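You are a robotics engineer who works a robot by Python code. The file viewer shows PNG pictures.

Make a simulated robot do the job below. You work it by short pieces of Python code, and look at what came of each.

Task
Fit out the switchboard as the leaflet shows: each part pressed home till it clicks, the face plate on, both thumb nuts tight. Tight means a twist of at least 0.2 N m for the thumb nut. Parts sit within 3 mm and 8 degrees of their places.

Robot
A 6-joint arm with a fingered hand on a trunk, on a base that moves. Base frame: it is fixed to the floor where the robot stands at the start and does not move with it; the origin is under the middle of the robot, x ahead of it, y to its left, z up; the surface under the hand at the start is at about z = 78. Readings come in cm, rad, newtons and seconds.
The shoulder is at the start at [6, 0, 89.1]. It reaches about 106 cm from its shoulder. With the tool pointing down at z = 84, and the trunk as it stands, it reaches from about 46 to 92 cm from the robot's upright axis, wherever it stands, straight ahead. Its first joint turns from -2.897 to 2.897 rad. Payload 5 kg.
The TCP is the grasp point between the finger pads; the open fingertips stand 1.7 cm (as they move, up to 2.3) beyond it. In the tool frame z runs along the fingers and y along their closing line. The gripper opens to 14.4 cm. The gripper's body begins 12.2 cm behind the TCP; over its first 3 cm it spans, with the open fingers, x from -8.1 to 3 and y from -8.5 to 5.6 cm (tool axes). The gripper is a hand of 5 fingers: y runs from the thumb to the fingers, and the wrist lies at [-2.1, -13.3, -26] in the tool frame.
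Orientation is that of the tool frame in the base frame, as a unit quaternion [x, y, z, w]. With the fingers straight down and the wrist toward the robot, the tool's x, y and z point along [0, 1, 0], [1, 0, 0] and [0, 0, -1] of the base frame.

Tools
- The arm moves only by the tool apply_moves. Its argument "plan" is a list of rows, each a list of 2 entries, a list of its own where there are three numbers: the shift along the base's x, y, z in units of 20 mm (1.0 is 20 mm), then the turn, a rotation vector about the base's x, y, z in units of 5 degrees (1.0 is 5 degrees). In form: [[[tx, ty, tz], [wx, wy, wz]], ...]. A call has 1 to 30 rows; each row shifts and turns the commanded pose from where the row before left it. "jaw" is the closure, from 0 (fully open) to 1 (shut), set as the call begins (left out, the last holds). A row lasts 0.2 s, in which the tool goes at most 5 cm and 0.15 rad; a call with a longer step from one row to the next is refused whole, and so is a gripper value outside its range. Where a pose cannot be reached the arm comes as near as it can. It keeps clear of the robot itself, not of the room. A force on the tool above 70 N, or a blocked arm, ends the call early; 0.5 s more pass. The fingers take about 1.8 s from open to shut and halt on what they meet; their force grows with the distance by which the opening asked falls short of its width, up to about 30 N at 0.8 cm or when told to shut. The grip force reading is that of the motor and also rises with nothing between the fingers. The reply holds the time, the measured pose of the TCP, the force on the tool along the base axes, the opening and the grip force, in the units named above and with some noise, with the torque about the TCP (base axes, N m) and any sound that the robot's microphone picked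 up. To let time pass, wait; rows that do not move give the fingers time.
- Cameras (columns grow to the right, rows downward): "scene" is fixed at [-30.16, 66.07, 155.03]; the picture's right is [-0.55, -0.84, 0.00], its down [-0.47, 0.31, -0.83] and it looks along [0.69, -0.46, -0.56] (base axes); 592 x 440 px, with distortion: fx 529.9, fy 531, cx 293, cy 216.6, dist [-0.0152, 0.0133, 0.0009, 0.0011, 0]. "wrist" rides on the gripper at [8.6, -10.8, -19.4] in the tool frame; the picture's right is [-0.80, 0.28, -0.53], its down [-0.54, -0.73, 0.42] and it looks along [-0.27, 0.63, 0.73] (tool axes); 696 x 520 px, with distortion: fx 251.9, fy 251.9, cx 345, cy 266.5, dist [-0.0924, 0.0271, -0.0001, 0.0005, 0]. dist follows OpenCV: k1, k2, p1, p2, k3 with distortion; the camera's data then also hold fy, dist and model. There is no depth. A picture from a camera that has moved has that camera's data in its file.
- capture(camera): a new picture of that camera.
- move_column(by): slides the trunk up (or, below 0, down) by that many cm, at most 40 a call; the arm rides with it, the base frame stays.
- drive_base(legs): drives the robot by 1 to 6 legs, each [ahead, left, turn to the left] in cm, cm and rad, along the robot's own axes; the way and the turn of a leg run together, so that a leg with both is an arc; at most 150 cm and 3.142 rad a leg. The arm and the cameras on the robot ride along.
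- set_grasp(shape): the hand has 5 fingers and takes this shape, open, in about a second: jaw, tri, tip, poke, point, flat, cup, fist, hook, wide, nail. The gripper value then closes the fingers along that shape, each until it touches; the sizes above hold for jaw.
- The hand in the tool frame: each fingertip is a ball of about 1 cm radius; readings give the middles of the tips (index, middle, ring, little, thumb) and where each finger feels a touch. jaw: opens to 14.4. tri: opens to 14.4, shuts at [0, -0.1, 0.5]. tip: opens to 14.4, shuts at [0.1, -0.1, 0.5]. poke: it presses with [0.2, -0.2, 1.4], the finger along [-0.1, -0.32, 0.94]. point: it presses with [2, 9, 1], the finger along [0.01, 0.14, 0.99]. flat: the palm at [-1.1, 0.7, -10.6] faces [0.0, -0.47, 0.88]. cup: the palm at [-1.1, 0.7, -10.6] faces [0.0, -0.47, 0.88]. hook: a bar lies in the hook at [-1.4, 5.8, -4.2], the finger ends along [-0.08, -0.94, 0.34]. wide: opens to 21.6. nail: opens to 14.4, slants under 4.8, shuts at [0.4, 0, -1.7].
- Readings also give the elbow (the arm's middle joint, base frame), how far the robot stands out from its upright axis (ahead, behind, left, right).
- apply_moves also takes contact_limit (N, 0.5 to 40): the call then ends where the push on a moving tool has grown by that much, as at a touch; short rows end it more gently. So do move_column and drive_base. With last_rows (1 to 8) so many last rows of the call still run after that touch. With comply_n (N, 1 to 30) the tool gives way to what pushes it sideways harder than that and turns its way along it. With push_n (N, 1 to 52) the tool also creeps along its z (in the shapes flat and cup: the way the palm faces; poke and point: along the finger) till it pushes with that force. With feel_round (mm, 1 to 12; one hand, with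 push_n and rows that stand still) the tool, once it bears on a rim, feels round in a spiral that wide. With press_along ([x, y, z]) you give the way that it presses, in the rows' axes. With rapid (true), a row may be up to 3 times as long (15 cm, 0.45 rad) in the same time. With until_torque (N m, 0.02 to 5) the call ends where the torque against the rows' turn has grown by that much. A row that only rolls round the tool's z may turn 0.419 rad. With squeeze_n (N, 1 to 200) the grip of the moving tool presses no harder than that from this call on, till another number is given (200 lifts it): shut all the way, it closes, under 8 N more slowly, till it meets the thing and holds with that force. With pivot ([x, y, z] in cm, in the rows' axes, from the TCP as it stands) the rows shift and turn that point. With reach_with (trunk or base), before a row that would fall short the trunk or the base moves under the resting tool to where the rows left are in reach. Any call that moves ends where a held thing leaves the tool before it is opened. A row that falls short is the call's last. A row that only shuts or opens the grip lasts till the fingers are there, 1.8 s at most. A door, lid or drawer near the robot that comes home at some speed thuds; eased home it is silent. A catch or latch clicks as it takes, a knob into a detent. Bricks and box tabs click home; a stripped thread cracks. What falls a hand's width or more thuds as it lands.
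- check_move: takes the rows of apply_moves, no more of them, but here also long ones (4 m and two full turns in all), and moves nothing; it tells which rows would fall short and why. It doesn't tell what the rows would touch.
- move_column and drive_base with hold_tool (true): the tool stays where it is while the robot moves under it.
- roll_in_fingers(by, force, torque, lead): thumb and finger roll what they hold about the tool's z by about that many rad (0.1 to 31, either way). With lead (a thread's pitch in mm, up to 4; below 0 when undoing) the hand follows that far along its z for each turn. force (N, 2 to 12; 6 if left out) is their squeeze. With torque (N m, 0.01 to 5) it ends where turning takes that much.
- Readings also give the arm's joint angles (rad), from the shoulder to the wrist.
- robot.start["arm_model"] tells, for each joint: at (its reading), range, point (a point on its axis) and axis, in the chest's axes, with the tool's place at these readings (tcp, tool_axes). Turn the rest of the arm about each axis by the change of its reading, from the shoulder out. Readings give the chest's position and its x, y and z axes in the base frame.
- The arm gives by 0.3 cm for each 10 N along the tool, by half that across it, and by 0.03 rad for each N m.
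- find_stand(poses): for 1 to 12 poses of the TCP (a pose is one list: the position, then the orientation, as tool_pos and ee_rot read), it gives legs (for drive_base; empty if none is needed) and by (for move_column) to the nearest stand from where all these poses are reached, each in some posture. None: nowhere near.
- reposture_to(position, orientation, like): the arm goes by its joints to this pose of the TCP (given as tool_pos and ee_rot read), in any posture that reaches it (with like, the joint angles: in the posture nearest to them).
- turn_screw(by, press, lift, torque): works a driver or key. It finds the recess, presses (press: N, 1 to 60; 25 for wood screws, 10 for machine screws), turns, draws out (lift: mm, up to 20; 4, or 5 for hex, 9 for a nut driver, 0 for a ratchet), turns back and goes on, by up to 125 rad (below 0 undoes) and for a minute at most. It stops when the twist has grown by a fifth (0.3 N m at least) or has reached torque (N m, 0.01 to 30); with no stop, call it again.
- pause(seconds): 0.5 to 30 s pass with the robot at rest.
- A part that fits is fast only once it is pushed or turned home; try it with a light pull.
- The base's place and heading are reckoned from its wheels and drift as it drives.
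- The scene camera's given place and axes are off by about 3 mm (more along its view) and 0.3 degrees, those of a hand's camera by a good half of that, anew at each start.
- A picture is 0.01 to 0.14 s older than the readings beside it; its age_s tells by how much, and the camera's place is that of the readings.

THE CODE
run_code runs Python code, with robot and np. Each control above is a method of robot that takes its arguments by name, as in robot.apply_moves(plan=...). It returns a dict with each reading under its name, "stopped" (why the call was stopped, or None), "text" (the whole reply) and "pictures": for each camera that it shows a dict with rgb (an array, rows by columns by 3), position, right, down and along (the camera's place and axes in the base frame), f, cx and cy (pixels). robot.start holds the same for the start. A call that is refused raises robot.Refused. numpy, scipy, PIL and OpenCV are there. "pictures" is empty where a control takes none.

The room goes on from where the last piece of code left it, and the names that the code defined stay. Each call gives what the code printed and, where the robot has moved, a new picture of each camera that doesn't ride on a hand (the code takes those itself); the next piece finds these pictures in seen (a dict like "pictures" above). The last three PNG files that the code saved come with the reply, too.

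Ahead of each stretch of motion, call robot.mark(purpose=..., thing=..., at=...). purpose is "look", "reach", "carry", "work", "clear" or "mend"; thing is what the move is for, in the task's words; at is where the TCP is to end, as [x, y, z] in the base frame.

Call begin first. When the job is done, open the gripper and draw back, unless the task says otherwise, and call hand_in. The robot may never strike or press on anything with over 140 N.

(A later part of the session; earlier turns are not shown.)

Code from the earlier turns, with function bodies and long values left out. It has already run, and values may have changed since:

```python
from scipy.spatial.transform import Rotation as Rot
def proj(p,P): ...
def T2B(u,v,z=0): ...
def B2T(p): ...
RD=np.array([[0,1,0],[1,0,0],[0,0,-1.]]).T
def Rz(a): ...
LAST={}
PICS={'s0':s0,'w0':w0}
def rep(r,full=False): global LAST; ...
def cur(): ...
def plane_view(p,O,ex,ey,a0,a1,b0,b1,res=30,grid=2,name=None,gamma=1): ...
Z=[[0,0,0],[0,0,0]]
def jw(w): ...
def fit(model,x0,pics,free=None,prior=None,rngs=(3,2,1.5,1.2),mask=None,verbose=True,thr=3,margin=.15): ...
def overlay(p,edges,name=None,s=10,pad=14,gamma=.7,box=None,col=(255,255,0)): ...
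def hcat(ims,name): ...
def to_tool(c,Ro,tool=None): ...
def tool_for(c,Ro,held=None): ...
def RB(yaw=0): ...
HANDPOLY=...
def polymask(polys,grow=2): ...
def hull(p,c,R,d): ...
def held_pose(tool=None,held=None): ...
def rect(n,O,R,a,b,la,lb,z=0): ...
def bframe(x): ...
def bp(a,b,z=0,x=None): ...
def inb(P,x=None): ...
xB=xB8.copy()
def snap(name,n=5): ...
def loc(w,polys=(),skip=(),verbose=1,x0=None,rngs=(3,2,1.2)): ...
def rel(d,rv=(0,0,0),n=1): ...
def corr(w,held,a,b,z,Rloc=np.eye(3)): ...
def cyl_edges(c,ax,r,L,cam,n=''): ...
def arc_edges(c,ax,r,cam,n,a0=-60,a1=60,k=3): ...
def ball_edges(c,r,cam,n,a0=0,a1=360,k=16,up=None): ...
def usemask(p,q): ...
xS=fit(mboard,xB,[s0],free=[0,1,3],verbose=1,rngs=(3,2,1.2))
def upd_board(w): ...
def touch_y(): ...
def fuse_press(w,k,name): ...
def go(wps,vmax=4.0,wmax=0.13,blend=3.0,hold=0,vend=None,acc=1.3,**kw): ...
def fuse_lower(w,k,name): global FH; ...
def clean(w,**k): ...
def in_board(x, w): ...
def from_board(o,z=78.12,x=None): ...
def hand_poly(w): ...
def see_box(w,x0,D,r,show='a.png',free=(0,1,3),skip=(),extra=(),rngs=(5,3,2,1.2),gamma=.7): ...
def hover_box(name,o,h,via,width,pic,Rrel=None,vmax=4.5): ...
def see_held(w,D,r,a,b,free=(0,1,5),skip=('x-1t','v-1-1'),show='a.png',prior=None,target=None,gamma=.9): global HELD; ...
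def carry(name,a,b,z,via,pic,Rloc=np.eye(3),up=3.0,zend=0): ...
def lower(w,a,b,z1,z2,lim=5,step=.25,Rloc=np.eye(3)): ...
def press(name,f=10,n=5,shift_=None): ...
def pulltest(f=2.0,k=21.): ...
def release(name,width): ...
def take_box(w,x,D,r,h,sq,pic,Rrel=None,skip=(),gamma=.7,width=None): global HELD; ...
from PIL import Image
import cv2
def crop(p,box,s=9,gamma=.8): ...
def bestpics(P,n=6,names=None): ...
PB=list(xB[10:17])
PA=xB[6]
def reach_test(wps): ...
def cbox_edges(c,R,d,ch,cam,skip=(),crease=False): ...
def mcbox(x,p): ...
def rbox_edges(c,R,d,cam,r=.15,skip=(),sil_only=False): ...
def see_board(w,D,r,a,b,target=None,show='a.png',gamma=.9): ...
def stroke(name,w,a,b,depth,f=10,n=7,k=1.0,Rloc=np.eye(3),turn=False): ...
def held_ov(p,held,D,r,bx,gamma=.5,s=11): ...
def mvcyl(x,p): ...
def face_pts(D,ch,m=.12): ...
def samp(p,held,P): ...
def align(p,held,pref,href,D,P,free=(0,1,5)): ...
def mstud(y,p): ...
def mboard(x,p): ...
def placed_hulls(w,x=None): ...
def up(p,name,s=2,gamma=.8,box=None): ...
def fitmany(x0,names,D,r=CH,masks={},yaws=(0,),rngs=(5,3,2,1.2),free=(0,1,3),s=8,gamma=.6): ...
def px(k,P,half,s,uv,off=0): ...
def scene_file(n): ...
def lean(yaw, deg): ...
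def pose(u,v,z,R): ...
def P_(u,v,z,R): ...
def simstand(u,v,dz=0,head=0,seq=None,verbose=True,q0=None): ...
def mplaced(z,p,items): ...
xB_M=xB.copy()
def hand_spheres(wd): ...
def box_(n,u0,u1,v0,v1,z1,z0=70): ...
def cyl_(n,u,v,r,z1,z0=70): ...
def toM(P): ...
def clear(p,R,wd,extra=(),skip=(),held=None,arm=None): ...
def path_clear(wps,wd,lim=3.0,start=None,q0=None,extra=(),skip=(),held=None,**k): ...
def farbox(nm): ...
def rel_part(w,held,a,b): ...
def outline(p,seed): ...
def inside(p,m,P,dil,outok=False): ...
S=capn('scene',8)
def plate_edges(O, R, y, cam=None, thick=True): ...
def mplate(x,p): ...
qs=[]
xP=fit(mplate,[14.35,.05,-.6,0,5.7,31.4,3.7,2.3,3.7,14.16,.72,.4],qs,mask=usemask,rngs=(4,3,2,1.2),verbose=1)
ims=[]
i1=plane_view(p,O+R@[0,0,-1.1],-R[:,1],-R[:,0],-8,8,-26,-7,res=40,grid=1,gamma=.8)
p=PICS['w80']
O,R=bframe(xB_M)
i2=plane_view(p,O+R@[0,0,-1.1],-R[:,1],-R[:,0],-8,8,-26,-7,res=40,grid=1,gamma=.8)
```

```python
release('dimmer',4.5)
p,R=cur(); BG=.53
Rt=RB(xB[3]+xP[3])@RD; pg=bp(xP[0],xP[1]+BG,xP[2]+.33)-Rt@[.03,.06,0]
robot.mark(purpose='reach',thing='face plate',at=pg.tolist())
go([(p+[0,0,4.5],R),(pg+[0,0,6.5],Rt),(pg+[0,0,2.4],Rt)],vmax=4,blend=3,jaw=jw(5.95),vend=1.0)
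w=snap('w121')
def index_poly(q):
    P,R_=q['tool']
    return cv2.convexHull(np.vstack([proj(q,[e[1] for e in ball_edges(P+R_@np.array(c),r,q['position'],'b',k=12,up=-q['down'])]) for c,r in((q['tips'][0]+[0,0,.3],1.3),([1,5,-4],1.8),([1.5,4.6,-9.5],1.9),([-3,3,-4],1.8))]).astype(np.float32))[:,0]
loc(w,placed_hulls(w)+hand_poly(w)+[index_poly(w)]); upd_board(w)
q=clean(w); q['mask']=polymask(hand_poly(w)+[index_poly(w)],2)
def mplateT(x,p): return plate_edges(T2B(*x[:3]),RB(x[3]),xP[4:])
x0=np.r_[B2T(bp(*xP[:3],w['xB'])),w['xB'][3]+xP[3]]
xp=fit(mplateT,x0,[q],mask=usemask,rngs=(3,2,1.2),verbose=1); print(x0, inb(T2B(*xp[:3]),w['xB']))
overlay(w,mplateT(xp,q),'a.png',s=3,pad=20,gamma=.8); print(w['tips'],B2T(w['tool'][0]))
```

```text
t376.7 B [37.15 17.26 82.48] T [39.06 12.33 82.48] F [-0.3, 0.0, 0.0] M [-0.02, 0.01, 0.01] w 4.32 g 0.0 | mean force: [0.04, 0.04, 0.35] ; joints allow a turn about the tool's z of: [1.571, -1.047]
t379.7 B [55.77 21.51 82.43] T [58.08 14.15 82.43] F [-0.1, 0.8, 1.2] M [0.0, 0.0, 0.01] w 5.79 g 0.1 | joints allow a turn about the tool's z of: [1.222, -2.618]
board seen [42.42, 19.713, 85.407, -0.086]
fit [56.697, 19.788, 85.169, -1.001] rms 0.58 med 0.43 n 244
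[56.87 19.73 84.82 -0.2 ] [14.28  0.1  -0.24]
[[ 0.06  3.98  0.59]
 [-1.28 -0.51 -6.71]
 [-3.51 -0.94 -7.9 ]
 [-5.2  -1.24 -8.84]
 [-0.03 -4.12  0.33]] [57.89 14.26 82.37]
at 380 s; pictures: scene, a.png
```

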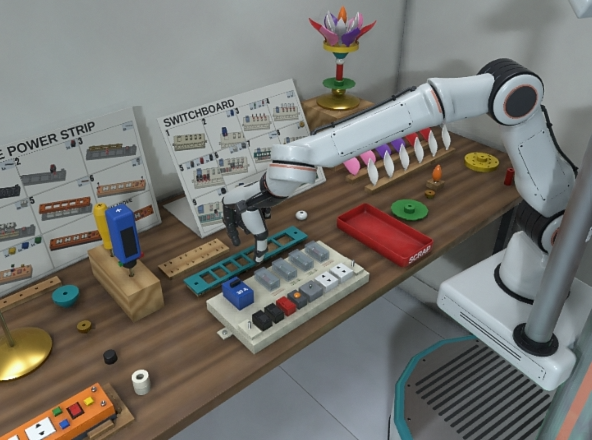

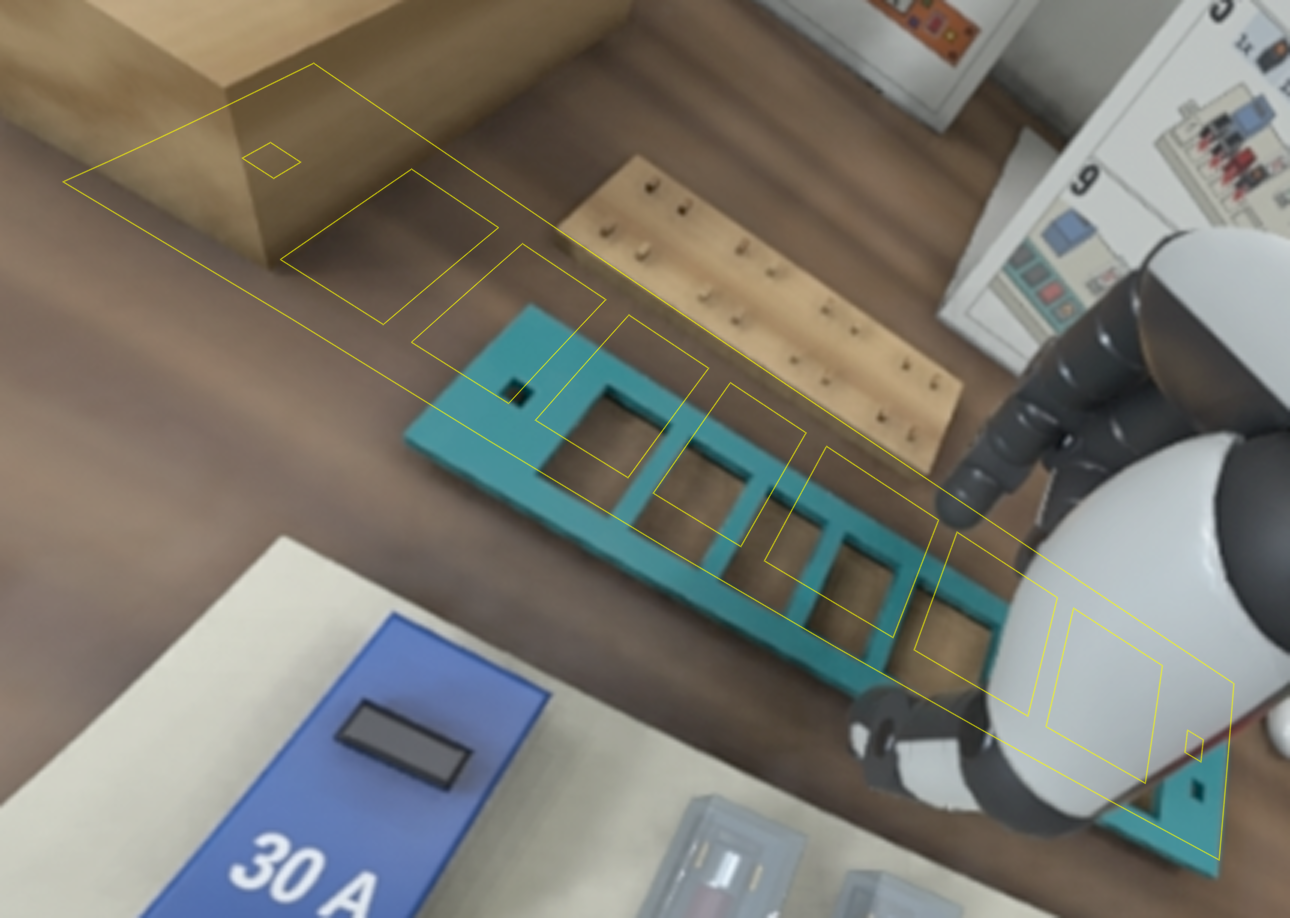

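```python
xB[:4]=[43.67,13.89,80.36,-.08]; w['xB']=xB.copy()
def loc(w,polys=(),skip=(),verbose=1,x0=None,rngs=(3,2,1.2)):
    w['mask']=polymask([HANDPOLY]+list(polys),3); w['skip']=tuple(skip)+('BL','p0L'); x0=xB if x0 is None else x0
    x=fit(mboard,x0,[w],free=[0,1,2,3],mask=usemask,verbose=0,rngs=rngs,prior={0:(x0[0],.4),1:(x0[1],.4),2:(x0[2],.12),3:(x0[3],.4)}); w['xB']=x
    if verbose: print('board seen',np.round(x[:4],3).tolist())
    return x
x0=np.r_[B2T(bp(*xP[:3])),xB[3]+xP[3]]
xp=fit(mplateT,x0,[q],mask=usemask,rngs=(3,2,1.2),verbose=1); print(x0)
overlay(w,mplateT(xp,q),'a.png',s=3,pad=20,gamma=.8)
p,R=w['tool']; print('plate in tool',R.T@(T2B(*xp[:3])-p),np.degrees(Rot.from_matrix(R@(RB(xp[3])@RD).T).as_rotvec()))
```

```text
fit [57.863, 13.864, 79.809, -0.144] rms 0.23 med 0.12 n 531
[58.12 13.91 79.77 -0.19]
plate in tool [-0.4  -0.02  2.56] [ 0.09 -0.    0.  ]
at 380 s; pictures: a.png
```

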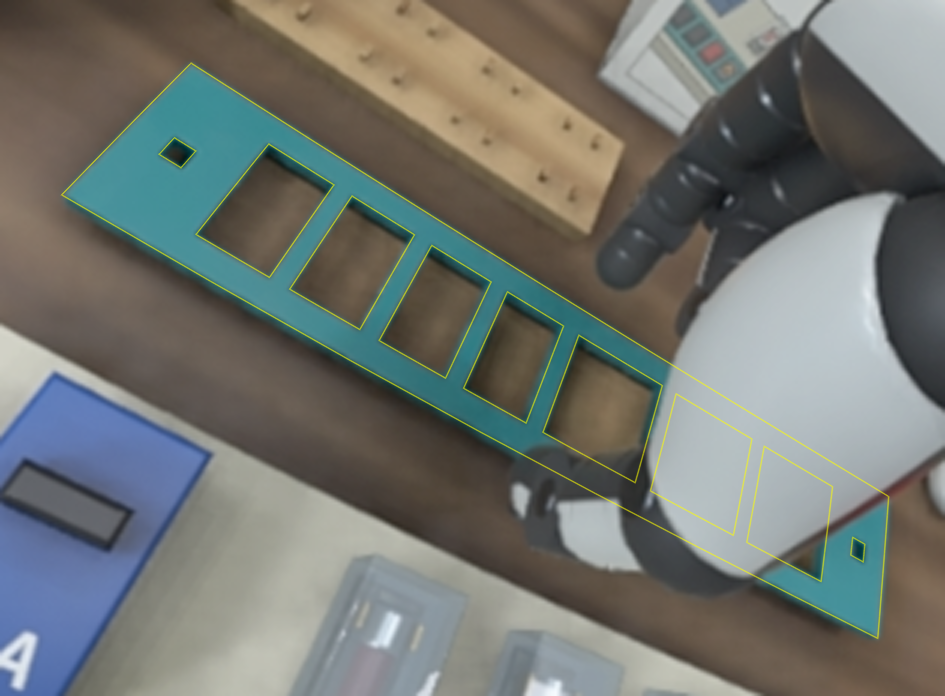

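```python
d=T2B(*xp[:3])-R@np.array([-.48,0,.35])-p; print(d)
rep(robot.apply_moves(plan=rel(d*[1,1,.25],n=1)+rel(d*[0,0,.75],n=4),contact_limit=2.5))
w=snap('w122'); q=clean(w); q['mask']=polymask(hand_poly(w)+[index_poly(w)],2)
xp=fit(mplateT,xp,[q],mask=usemask,rngs=(3,2,1.2),verbose=1)
p,R=w['tool']; tp=R.T@(T2B(*xp[:3])-p); print('plate in tool',tp)
if LAST['stopped'] is None and .2<tp[2]<.52:
    rep(robot.apply_moves(plan=[Z],jaw=1.0,squeeze_n=18))
    w=snap('w123'); q=clean(w); q['mask']=polymask(hand_poly(w)+[index_poly(w)],2)
    xp=fit(mplateT,xp,[q],mask=usemask,rngs=(3,2,1.2),verbose=1)
    HELD=to_tool(T2B(*xp[:3]),RB(xp[3]),w['tool']); print(HELD[0])
overlay(w,mplateT(xp,q),'a.png',s=3,pad=20,gamma=.8)
```

```text
[-0.03  0.08 -2.21]
t381.1 B [55.67 21.67 80.13] T [58.   14.32 80.13] F [-0.5, -0.5, 0.0] M [0.01, 0.02, 0.03] w 5.79 g 0.1 | joints allow a turn about the tool's z of: [1.222, -0.698]
fit [57.901, 13.705, 79.801, -0.101] rms 0.28 med 0.18 n 536
plate in tool [-0.49 -0.    0.38]
t382.2 B [55.66 21.66 80.12] T [57.99 14.31 80.12] F [-0.4, 0.6, 0.2] M [0.0, -0.01, 0.0] w 5.12 g 18.6 | mean force: [-0.28, -0.13, 0.1] ; touch: [[-0.04, 2.81, 0.47], -, -, -, [-0.01, -2.82, 0.43]] ; joints allow a turn about the tool's z of: [1.222, -0.698]
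fit [57.975, 13.725, 79.82, 0.07] rms 0.28 med 0.19 n 517
[-0.46  0.09  0.34]
at 382 s; pictures: scene, a.png
```

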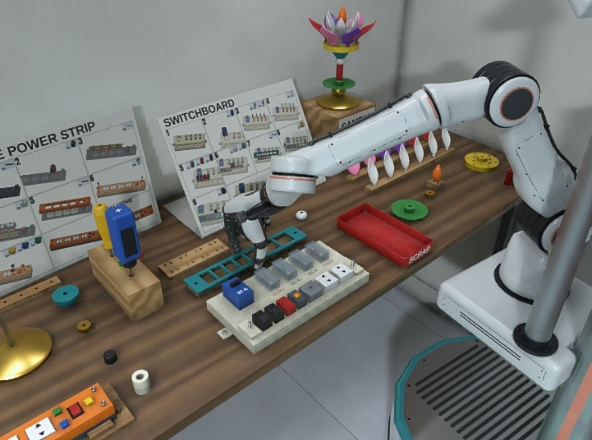

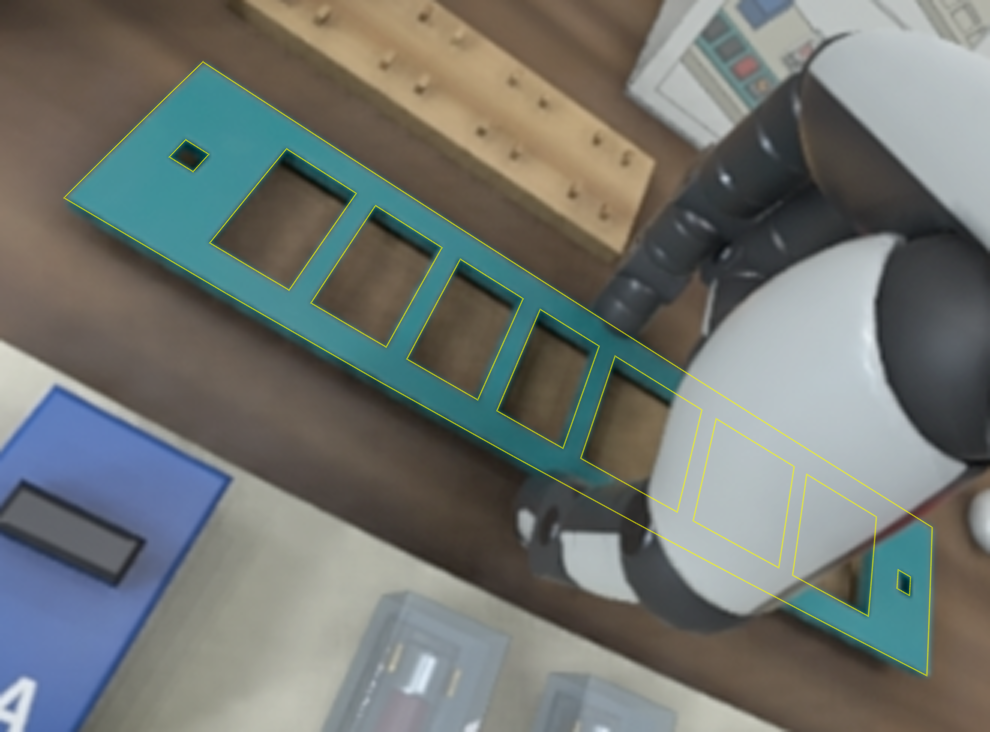

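```python
def mplateH(held0):
    def f(x,p):
        c,Ro=held_pose(p['tool'],held0); return plate_edges(c+Ro@x[:3],Ro@Rot.from_rotvec(np.radians(x[3:6])).as_matrix(),xP[4:])
    return f
def see_plate(w,rngs=(3,2,1.2),extra=(),show='a.png',prior=None):
    global HELD
    q=clean(w); q['mask']=polymask(hand_poly(w)+[index_poly(w)]+list(extra),2); f=mplateH(HELD)
    xh=fit(f,np.zeros(6),[q],mask=usemask,rngs=rngs,verbose=1,prior=prior)
    if show: overlay(w,f(xh,q),show,s=3,pad=25,gamma=.8)
    HELD=(HELD[0]+HELD[1]@xh[:3],HELD[1]@Rot.from_rotvec(np.radians(xh[3:6])).as_matrix())
    print('HELD',HELD[0],np.degrees(Rot.from_matrix(RD@HELD[1]).as_rotvec())); return xh
pt,Rt=tool_for(bp(PA,0,1.8),bframe(xB)[1])
robot.mark(purpose='carry',thing='face plate',at=pt.tolist())
rep(robot.apply_moves(plan=rel([0,0,.4],n=1)+rel([0,0,1.2],n=2),contact_limit=8))
w=snap('w124'); see_plate(w,rngs=(5,3,2,1.2))
```

```text
t383.3 B [55.62 21.58 81.83] T [57.94 14.24 81.83] F [-0.1, 0.7, -0.4] M [0.0, -0.01, 0.0] w 5.09 g 18.2 | touch: [[0.02, 2.77, 0.53], -, -, -, [0.09, -2.75, 0.4]] ; joints allow a turn about the tool's z of: [1.222, -0.698]
fit [-0.023, -0.016, -0.018, 4.326, -0.032, -0.951] rms 0.26 med 0.16 n 439
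HELD [-0.48  0.07  0.36] [ 4.44  0.13 -0.71]
at 383 s; pictures: scene, a.png
```

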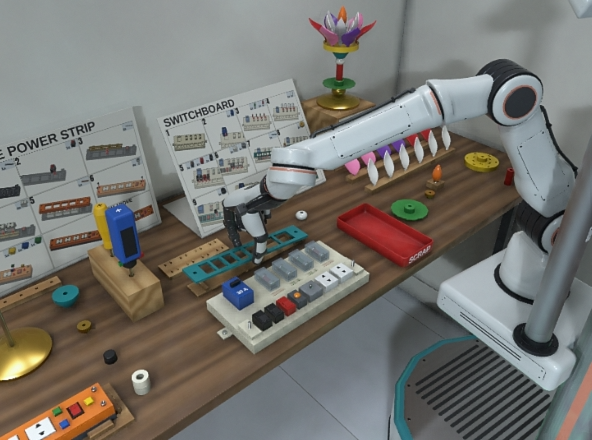

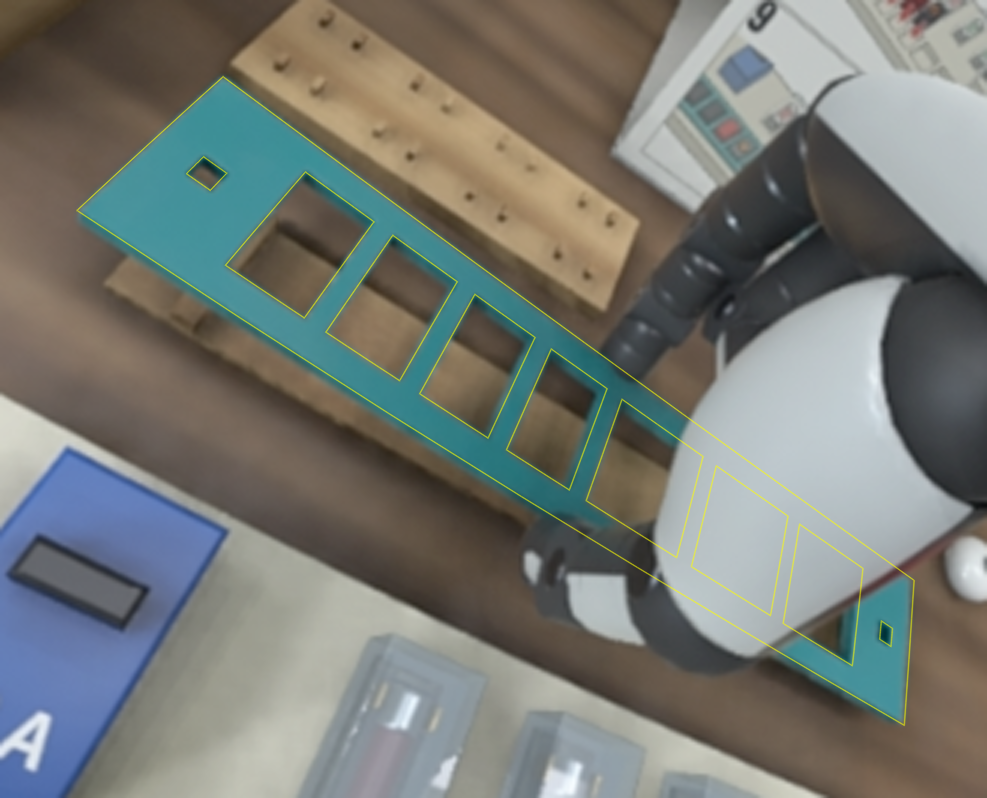

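```python
r=robot.capture(camera='wrist'); print(r['clock'])
w=snap('w125'); see_plate(w,rngs=(5,3,2,1.2),show=None)
import time; time.sleep(1.5)
r=robot.capture(camera='wrist'); print(r['clock'])
w=snap('w125'); see_plate(w,rngs=(5,3,2,1.2))
```

```text
Traceback (most recent call last):
  File "code188", line 2, in <module>
    r=robot.capture(camera='wrist'); print(r['clock'])
                                           ~^^^^^^^^^
KeyError: 'clock'
at 383 s; pictures: none, as the robot has not moved
```

```python
w=snap('w125'); see_plate(w,rngs=(5,3,2,1.2),show=None)
rep(robot.pause(seconds=1.0))
w=snap('w125'); see_plate(w,rngs=(5,3,2,1.2))
```

```text
fit [0.024, -0.005, -0.046, 0.263, -0.061, 0.134] rms 0.24 med 0.15 n 485
HELD [-0.48  0.09  0.4 ] [ 4.71  0.06 -0.58]
t384.3 B [55.63 21.58 81.78] T [57.95 14.24 81.78] F [-0.1, -0.7, -1.1] M [-0.01, 0.0, 0.0] w 5.09 g 18.7 | mean force: [-0.13, 0.03, -0.39] ; touch: [[0.0, 2.82, 0.45], -, -, -, [-0.04, -2.81, 0.46]]
fit [-0.001, -0.002, 0.003, -0.306, 0.021, 0.018] rms 0.26 med 0.14 n 487
HELD [-0.48  0.09  0.4 ] [ 4.4   0.08 -0.56]
at 384 s; pictures: scene, a.png
```

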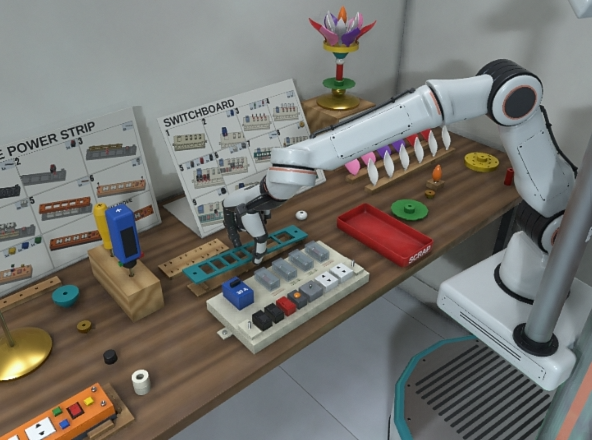

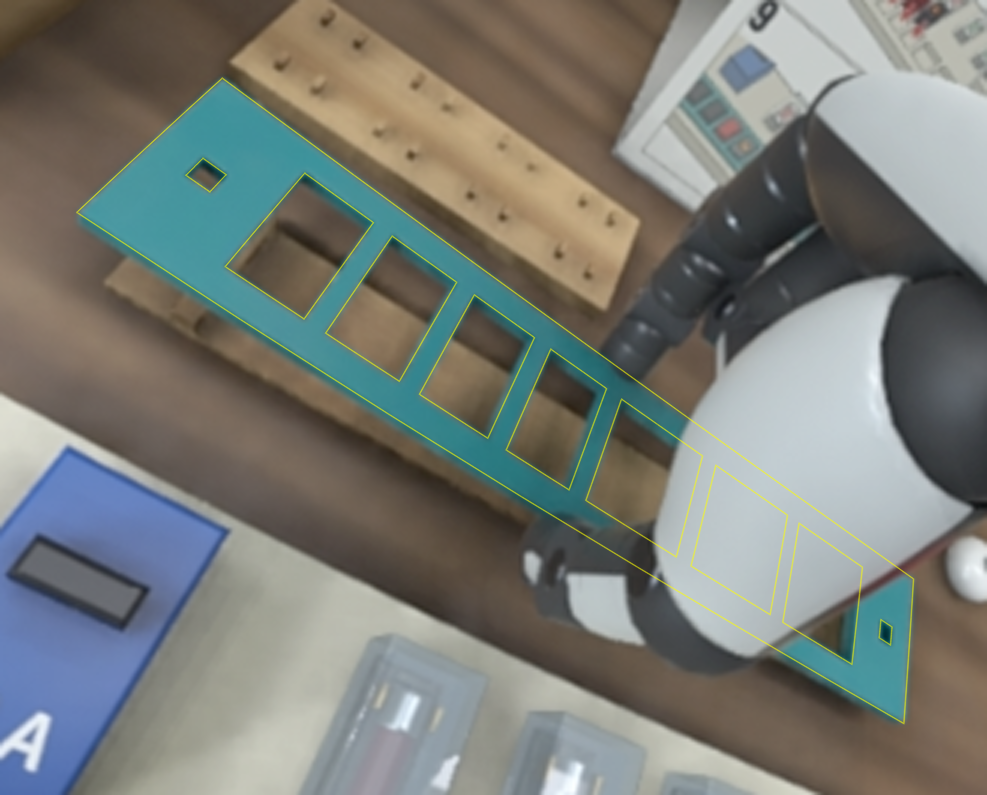

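```python
HELD=(HELD[0],RD.T@Rot.from_rotvec(np.radians([4.5,.08,-.57])).as_matrix())
p,R=cur()
pt,Rt=tool_for(bp(PA,0,3.7),bframe(xB)[1])
p1,_=tool_for(bp(xP[0],0,7.5),bframe(xB)[1]); p2,_=tool_for(bp(PA,0,7.5),bframe(xB)[1])
go([(p1,Rt),(p2,Rt),(pt,Rt)],vmax=2.4,wmax=.05,blend=2.8,acc=.45,hold=2)
w=snap('w126')
def plate_hull(w,held=None):
    c,Ro=held_pose(w['tool'],held); return hull(w,c-Ro[:,2]*.5,Ro,[xP[4],xP[5],.5])
see_plate(w,rngs=(6,4,2,1.2),show='a.png')
loc(w,placed_hulls(w)+hand_poly(w)+[index_poly(w),plate_hull(w)])
rel_part(w,HELD,PA,0)
overlay(w,[e for e in mboard(w['xB'],w) if e[0][0] in 'BLR'],'b.png',s=3,pad=10,gamma=1)
```

```text
t388.2 B [36.82 19.41 84.48] T [39.01 14.51 84.48] F [1.3, 0.0, -1.3] M [-0.01, 0.03, 0.01] w 4.89 g 17.5 | mean force: [-0.06, -0.06, -0.7] ; touch: [[0.02, 2.82, 0.54], -, -, -, [-0.07, -2.8, 0.37]] ; joints allow a turn about the tool's z of: [1.222, -3.142]
fit [-0.01, -0.031, -0.047, 1.125, 0.237, 0.19] rms 0.34 med 0.20 n 464
HELD [-0.51  0.08  0.45] [ 5.63  0.3  -0.37]
board seen [43.615, 13.888, 80.341, -0.024]
part-target [-0.03  0.09  3.65] rot [1.19 0.45 0.44]
at 388 s; pictures: scene, a.png, b.png
```

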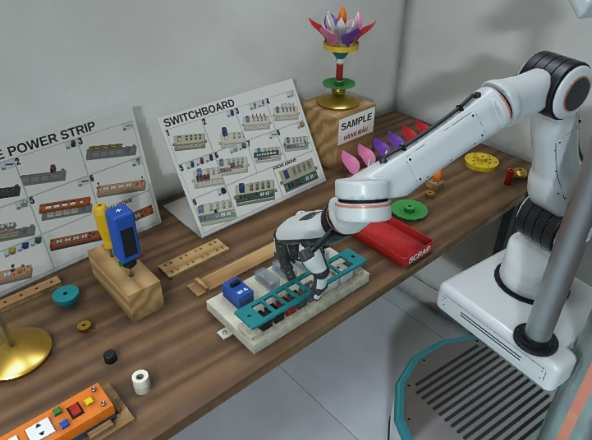

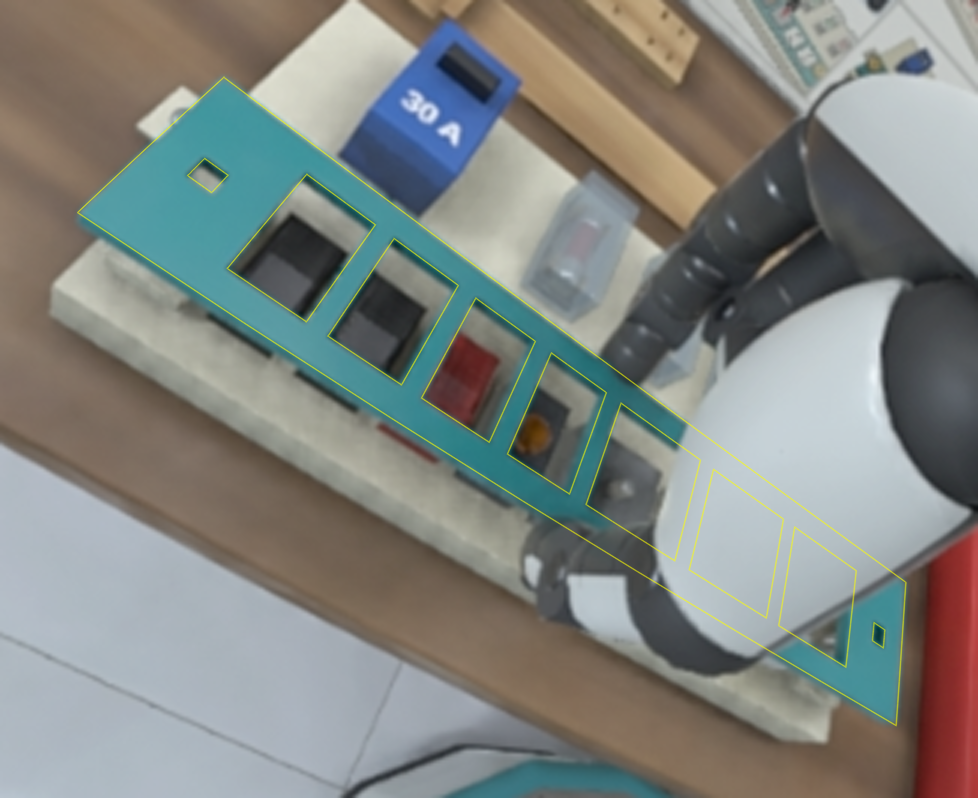

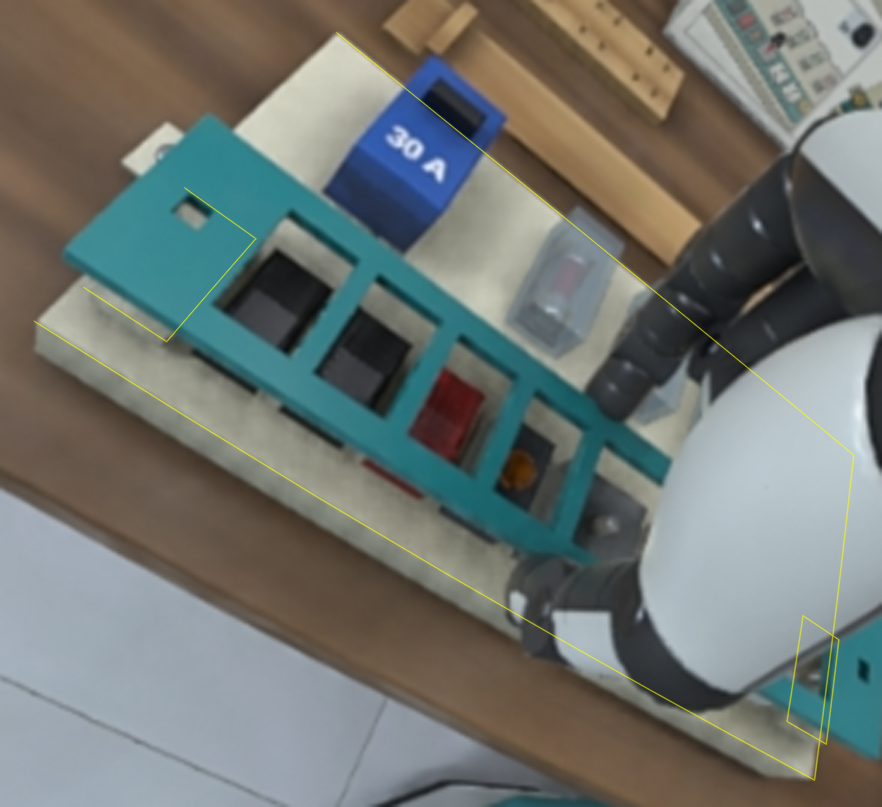

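```python
def brk_edges(O,R,y,cam):
    E=[('K'+n,a,b) for n,a,b in cbox_edges(O+R@[y[0],y[1],0],R,y[2:5],y[5],cam,crease=False) if not n.endswith('b')]
    return E
def mcal(y,p):
    O,R=bframe(p['xB']); return brk_edges(O,R,y,p['position'])+[('BL2',O+R@[-7.5,y[6],0],O+R@[7.9,y[6],0])]
qs=[]
for k in['w118','w119','w120','w103','w104','w105','w113','w114','w115']:
    q=clean(PICS[k]); O,R=bframe(q['xB']); q['mask']=polymask(hand_poly(q)+[hull(q,O+R@[0,16.9,-2.2],R,[3,2.5,.6]),hull(q,O+R@[-4.5,14.15,0],R,[4.6,2.7,.9]),hull(q,O+R@[5.6,10.49,3.2],R,[1.2,2.6,.9])],2); qs.append(q)
yK=fit(mcal,[4.13,10.49,5.75,3.6,3.25,.1,15.9],qs,mask=usemask,rngs=(3,2,1.2),verbose=1,prior={5:(.1,.05)})
_mboard2=mboard
def mboard3(x,p):
    O,R=bframe(x); return [e for e in _mboard2(x,p) if e[0][0] in 'BLR']+brk_edges(O,R,yK,p['position'])+[('BL2',O+R@[-7.5,yK[6],0],O+R@[7.9,yK[6],0])]
def loc2(w,polys=(),rngs=(3,2,1.2),verbose=1):
    O,R=bframe(xB); P=hand_poly(w)+[index_poly(w)]+placed_hulls(w)[1:]+[hull(w,O+R@[0,16.9,-2.2],R,[3,2.5,.6]),hull(w,O+R@[5.6,10.49,3.2],R,[1.2,2.6,.9])]+list(polys)
    q=clean(w); q['mask']=polymask(P,2); q['skip']=('BL',)
    x=fit(mboard3,xB,[q],free=[0,1,2,3],mask=usemask,verbose=verbose,rngs=rngs,prior={0:(xB[0],.4),1:(xB[1],.4),2:(xB[2],.12),3:(xB[3],.4)}) ; w['xB']=x; return x
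def holes_report(w):
    c,Ro=held_pose(w['tool']); out=[]
    for s in(1,-1): out.append(inb(c+Ro@[0,s*xP[9],-.5],w['xB'])-[PA,s*14.12,0])
    print('hole bottoms - studs: L',out[0],'R',out[1]); return out
for k in('w119','w104'):
    p_=dict(PICS[k]); a=p_['xB'][:4].copy(); loc2(p_,verbose=0); print(k,(p_['xB'][:4]-a).round(3))
loc2(w,[plate_hull(w)],verbose=2); rel_part(w,HELD,PA,0); holes_report(w)
overlay(w,mboard3(w['xB'],dict(w,skip=('BL',))),'b.png',s=3,pad=10,gamma=1)
```

```text
fit [4.111, 10.463, 5.745, 3.587, 3.252, 0.109, 15.812] rms 0.23 med 0.08 n 810
w119 [-0.   -0.02 -0.01 -0.07]
w104 [-0.01  0.01  0.03  0.04]
fit [43.603, 13.946, 80.339, -0.114, 15.886, 31.8, -4.506, 3.658, 2.26, 3.662, 11.068, 8.06, 5.051, 2.048, -1.659, -6.074, -10.478, 4.134, 10.491, 5.85, 3.689] rms 0.28 med 0.08 n 220
{(0, 'BN'): (-0.05, 75), (0, 'BF'): (-0.05, 25), (0, 'LkN'): (0.19, 19), (0, 'RkN'): (-0.29, 7), (0, 'Ky-1m'): (0.08, 22), (0, 'Kv-1-1'): (0.08, 10), (0, 'Ky+1m'): (0.07, 22), (0, 'Kv-1+1'): (-0.05, 11), (0, 'BL2'): (-0.05, 29)}
part-target [-0.02  0.03  3.65] rot [1.19 0.45 0.53]
hole bottoms - studs: L [-0.16  0.01  3.45] R [0.1  0.06 2.86]
at 388 s; pictures: b.png
```

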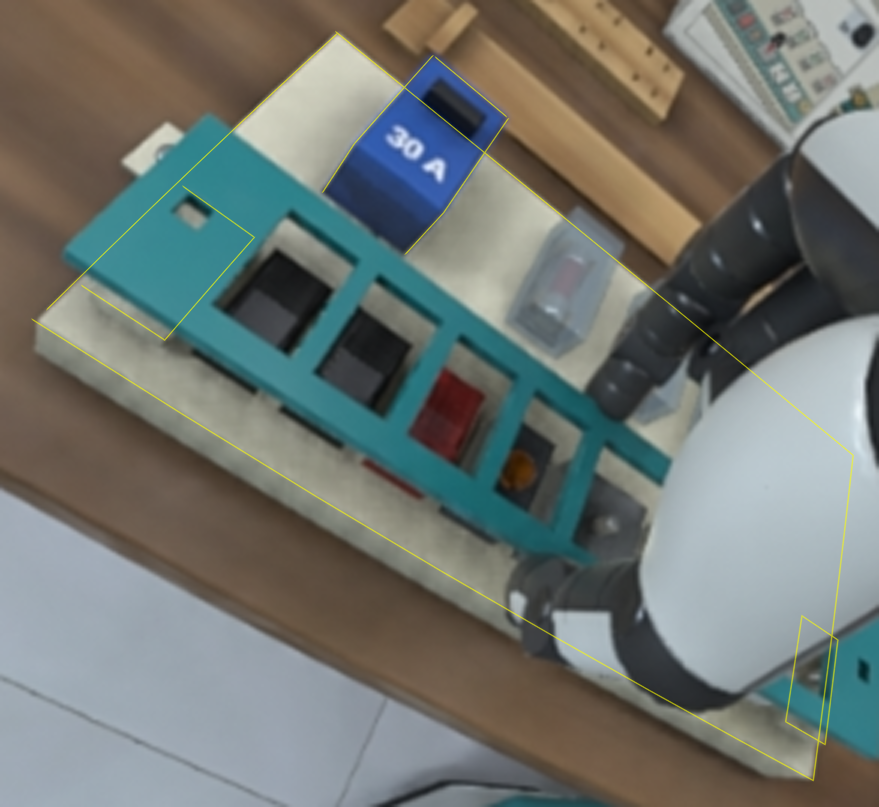

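```python
d,rv=corr(w,HELD,PA,0,3.3); print(d,rv)
rep(robot.apply_moves(plan=rel(d,rv,3)+[Z],contact_limit=3))
w=snap('w127'); see_plate(w,show='a.png')
loc2(w,[plate_hull(w)],verbose=0); rel_part(w,HELD,PA,0); hl=holes_report(w)
```

```text
[ 0.03 -0.01 -0.36] [-1.12 -0.6  -0.53]
t389.2 B [36.91 19.45 83.92] T [39.11 14.53 83.92] F [0.3, 0.2, -0.9] M [0.02, 0.01, 0.01] w 4.89 g 17.9 | touch: [[0.02, 2.79, 0.46], -, -, -, [0.07, -2.74, 0.34]] ; joints allow a turn about the tool's z of: [1.222, -3.142]
fit [0.006, 0.003, 0.004, -0.614, -0.104, 0.053] rms 0.33 med 0.20 n 496
HELD [-0.5   0.08  0.44] [ 5.01  0.2  -0.32]
part-target [0.05 0.11 3.2 ] rot [-0.62 -0.07  0.15]
hole bottoms - studs: L [0.02 0.08 2.54] R [0.09 0.13 2.85]
at 389 s; pictures: scene, a.png
```

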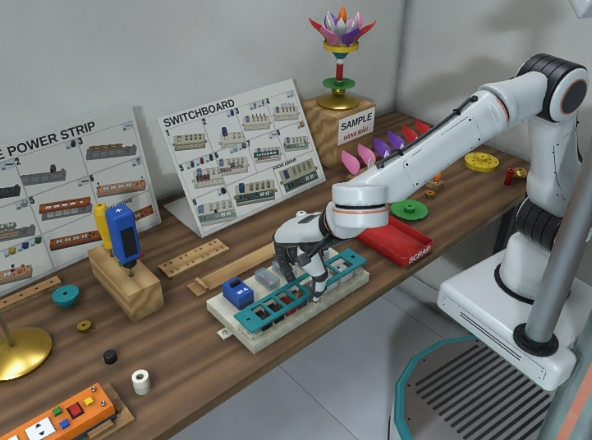

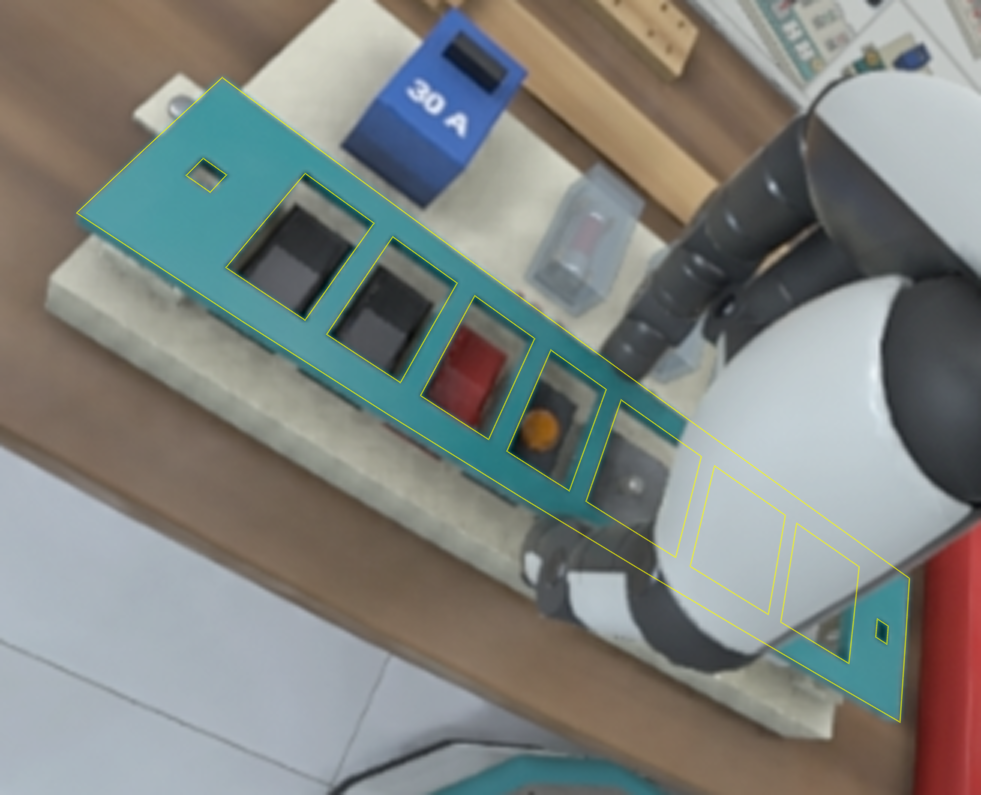

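```python
O,R=bframe(w['xB'])
def stud_E(w,s,zt=2.45):
    O,R=bframe(w['xB']); c=O+R@[PA,s*14.12,0]; ax=R[:,2]
    return cyl_edges(c+ax*(zt+.79)/2,ax,.25,zt-.79,w['position'])+arc_edges(c+ax*zt,ax,.25,w['position'],'t',0,360,12)
ims=[]
for k in('w127','w119','w104','w72'):
    p_=PICS[k]; u,v=proj(p_,bp(PA,14.12,2,p_['xB'])).ravel().astype(int); ims.append(overlay(p_,stud_E(p_,1),s=14,box=(u-16,v-16,u+16,v+16),gamma=1))
hcat(ims,'a.png')
ims=[]
for k in('w127','w76','w54','w108','w114'):
    p_=PICS[k]; u,v=proj(p_,bp(PA,-14.12,2,p_['xB'])).ravel().astype(int); ims.append(overlay(p_,stud_E(p_,-1),s=12,box=(u-16,v-16,u+16,v+16),gamma=1))
hcat(ims,'b.png')
```

```text
at 389 s; pictures: a.png, b.png
```

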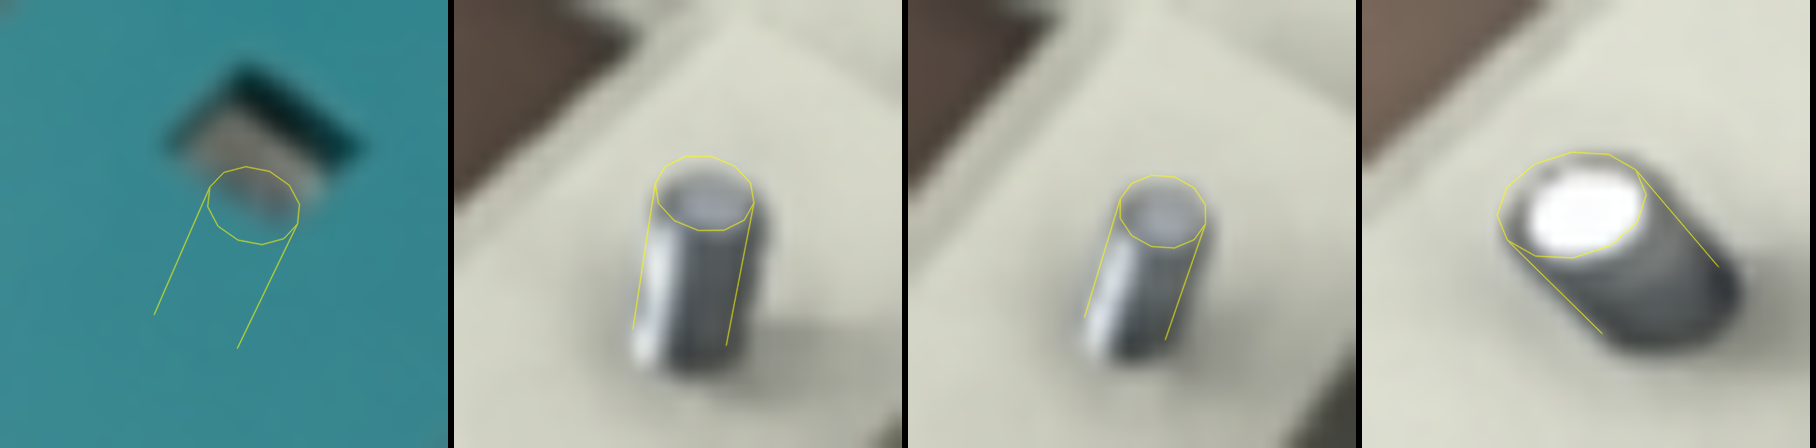

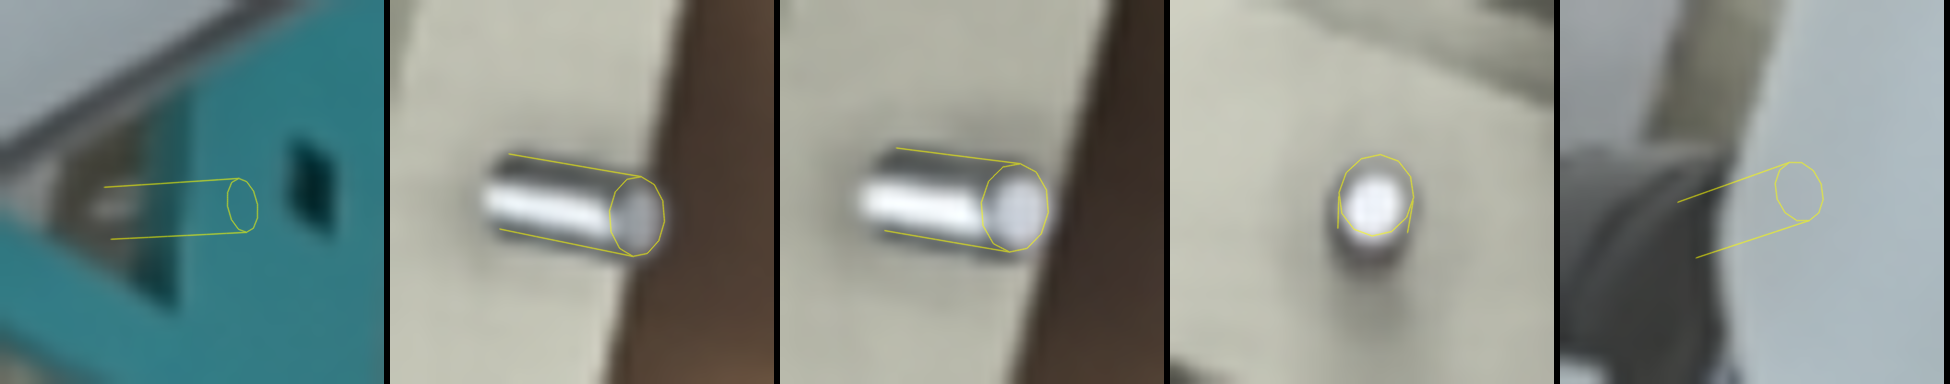

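```python
d,rv=corr(w,HELD,PA,-.01,3.2); print(d,rv)
rep(robot.apply_moves(plan=rel([d[0],d[1],0],[0,0,rv[2]*.8],1)+rel([0,0,-.8],n=4),contact_limit=2.5))
w=snap('w128'); see_plate(w,rngs=(4,3,2,1.2),show='a.png')
loc2(w,[plate_hull(w)],verbose=0); rel_part(w,HELD,PA,0); hl=holes_report(w)
```

```text
[-0.03 -0.13  0.01] [ 0.61  0.15 -0.15]
t390.5 B [36.8  19.29 83.24] T [38.98 14.39 83.24] F [-0.4, -0.1, -0.7] M [0.01, -0.03, -0.03] w 4.89 g 17.2 | touch: [[-0.04, 2.86, 0.54], -, -, -, [0.04, -2.75, 0.44]] ; joints allow a turn about the tool's z of: [1.222, -3.142]
fit [-0.017, -0.001, 0.013, -0.632, 0.034, -0.08] rms 0.30 med 0.18 n 502
HELD [-0.51  0.07  0.43] [ 4.38  0.24 -0.4 ]
part-target [-0.   -0.03  2.48] rot [-1.27 -0.08 -0.43]
hole bottoms - studs: L [ 0.11 -0.07  1.67] R [-0.11 -0.02  2.3 ]
at 391 s; pictures: scene, a.png
```

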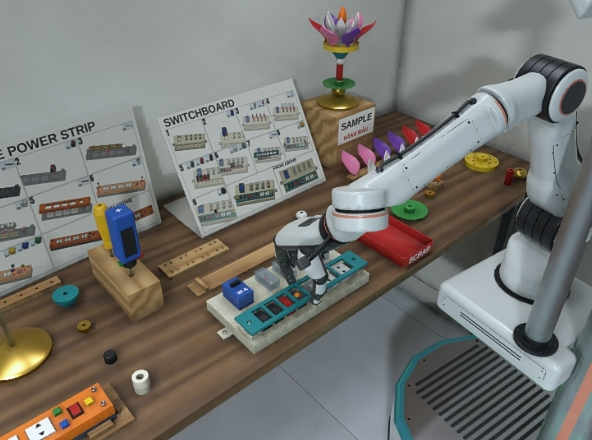

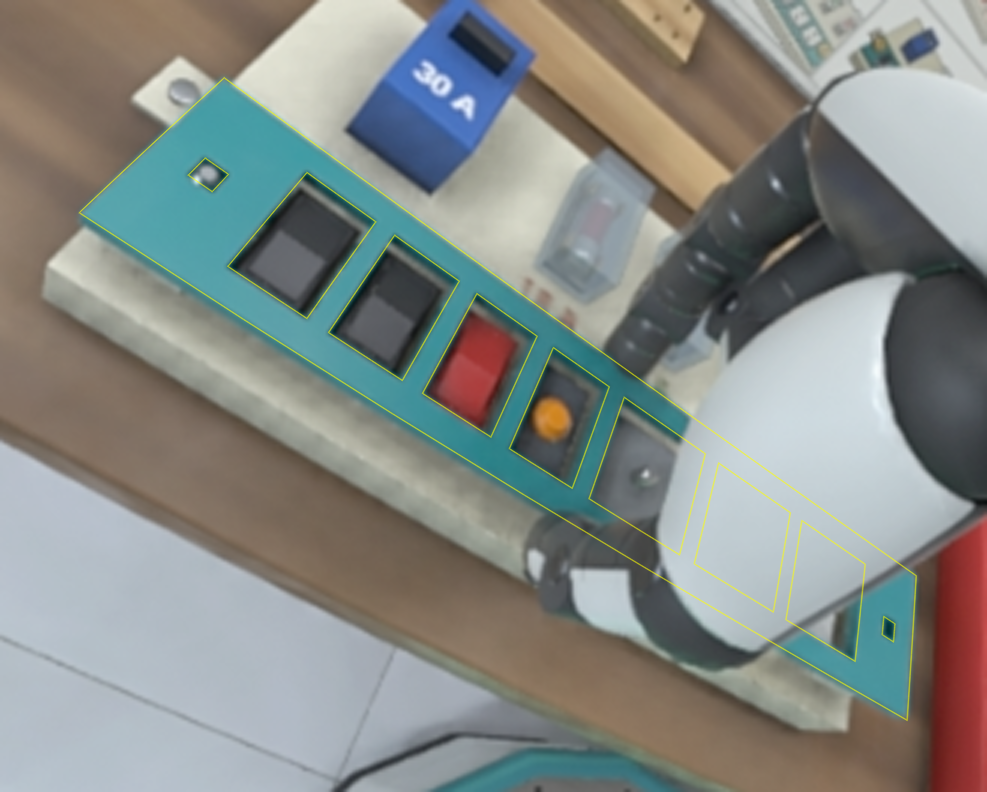

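```python
d,rv=corr(w,HELD,PA,0,2.48); print(d,rv)
rep(robot.apply_moves(plan=rel([d[0],d[1],0],[rv[0],rv[1],rv[2]*.9],2)+rel([0,0,-.7],n=3),contact_limit=2.5))
w=snap('w129'); see_plate(w,rngs=(4,3,2,1.2),show='a.png')
loc2(w,[plate_hull(w)],verbose=0); rel_part(w,HELD,PA,0); hl=holes_report(w)
```

```text
[-0.01  0.02  0.01] [1.25 0.24 0.43]
t392.0 B [36.89 19.29 82.53] T [39.07 14.38 82.53] F [-0.2, 0.4, -0.6] M [-0.01, 0.0, -0.01] w 4.89 g 17.7 | touch: [[0.01, 2.88, 0.46], -, -, -, [0.07, -2.81, 0.34]] ; joints allow a turn about the tool's z of: [1.396, -1.047]
fit [0.033, 0.014, -0.009, -0.969, -0.225, 0.012] rms 0.40 med 0.26 n 486
HELD [-0.49  0.1   0.44] [ 3.41  0.02 -0.39]
part-target [ 0.03 -0.02  1.76] rot [-1.06 -0.1   0.  ]
hole bottoms - studs: L [ 0.03 -0.06  1.  ] R [ 0.03 -0.    1.52]
at 392 s; pictures: scene, a.png
```

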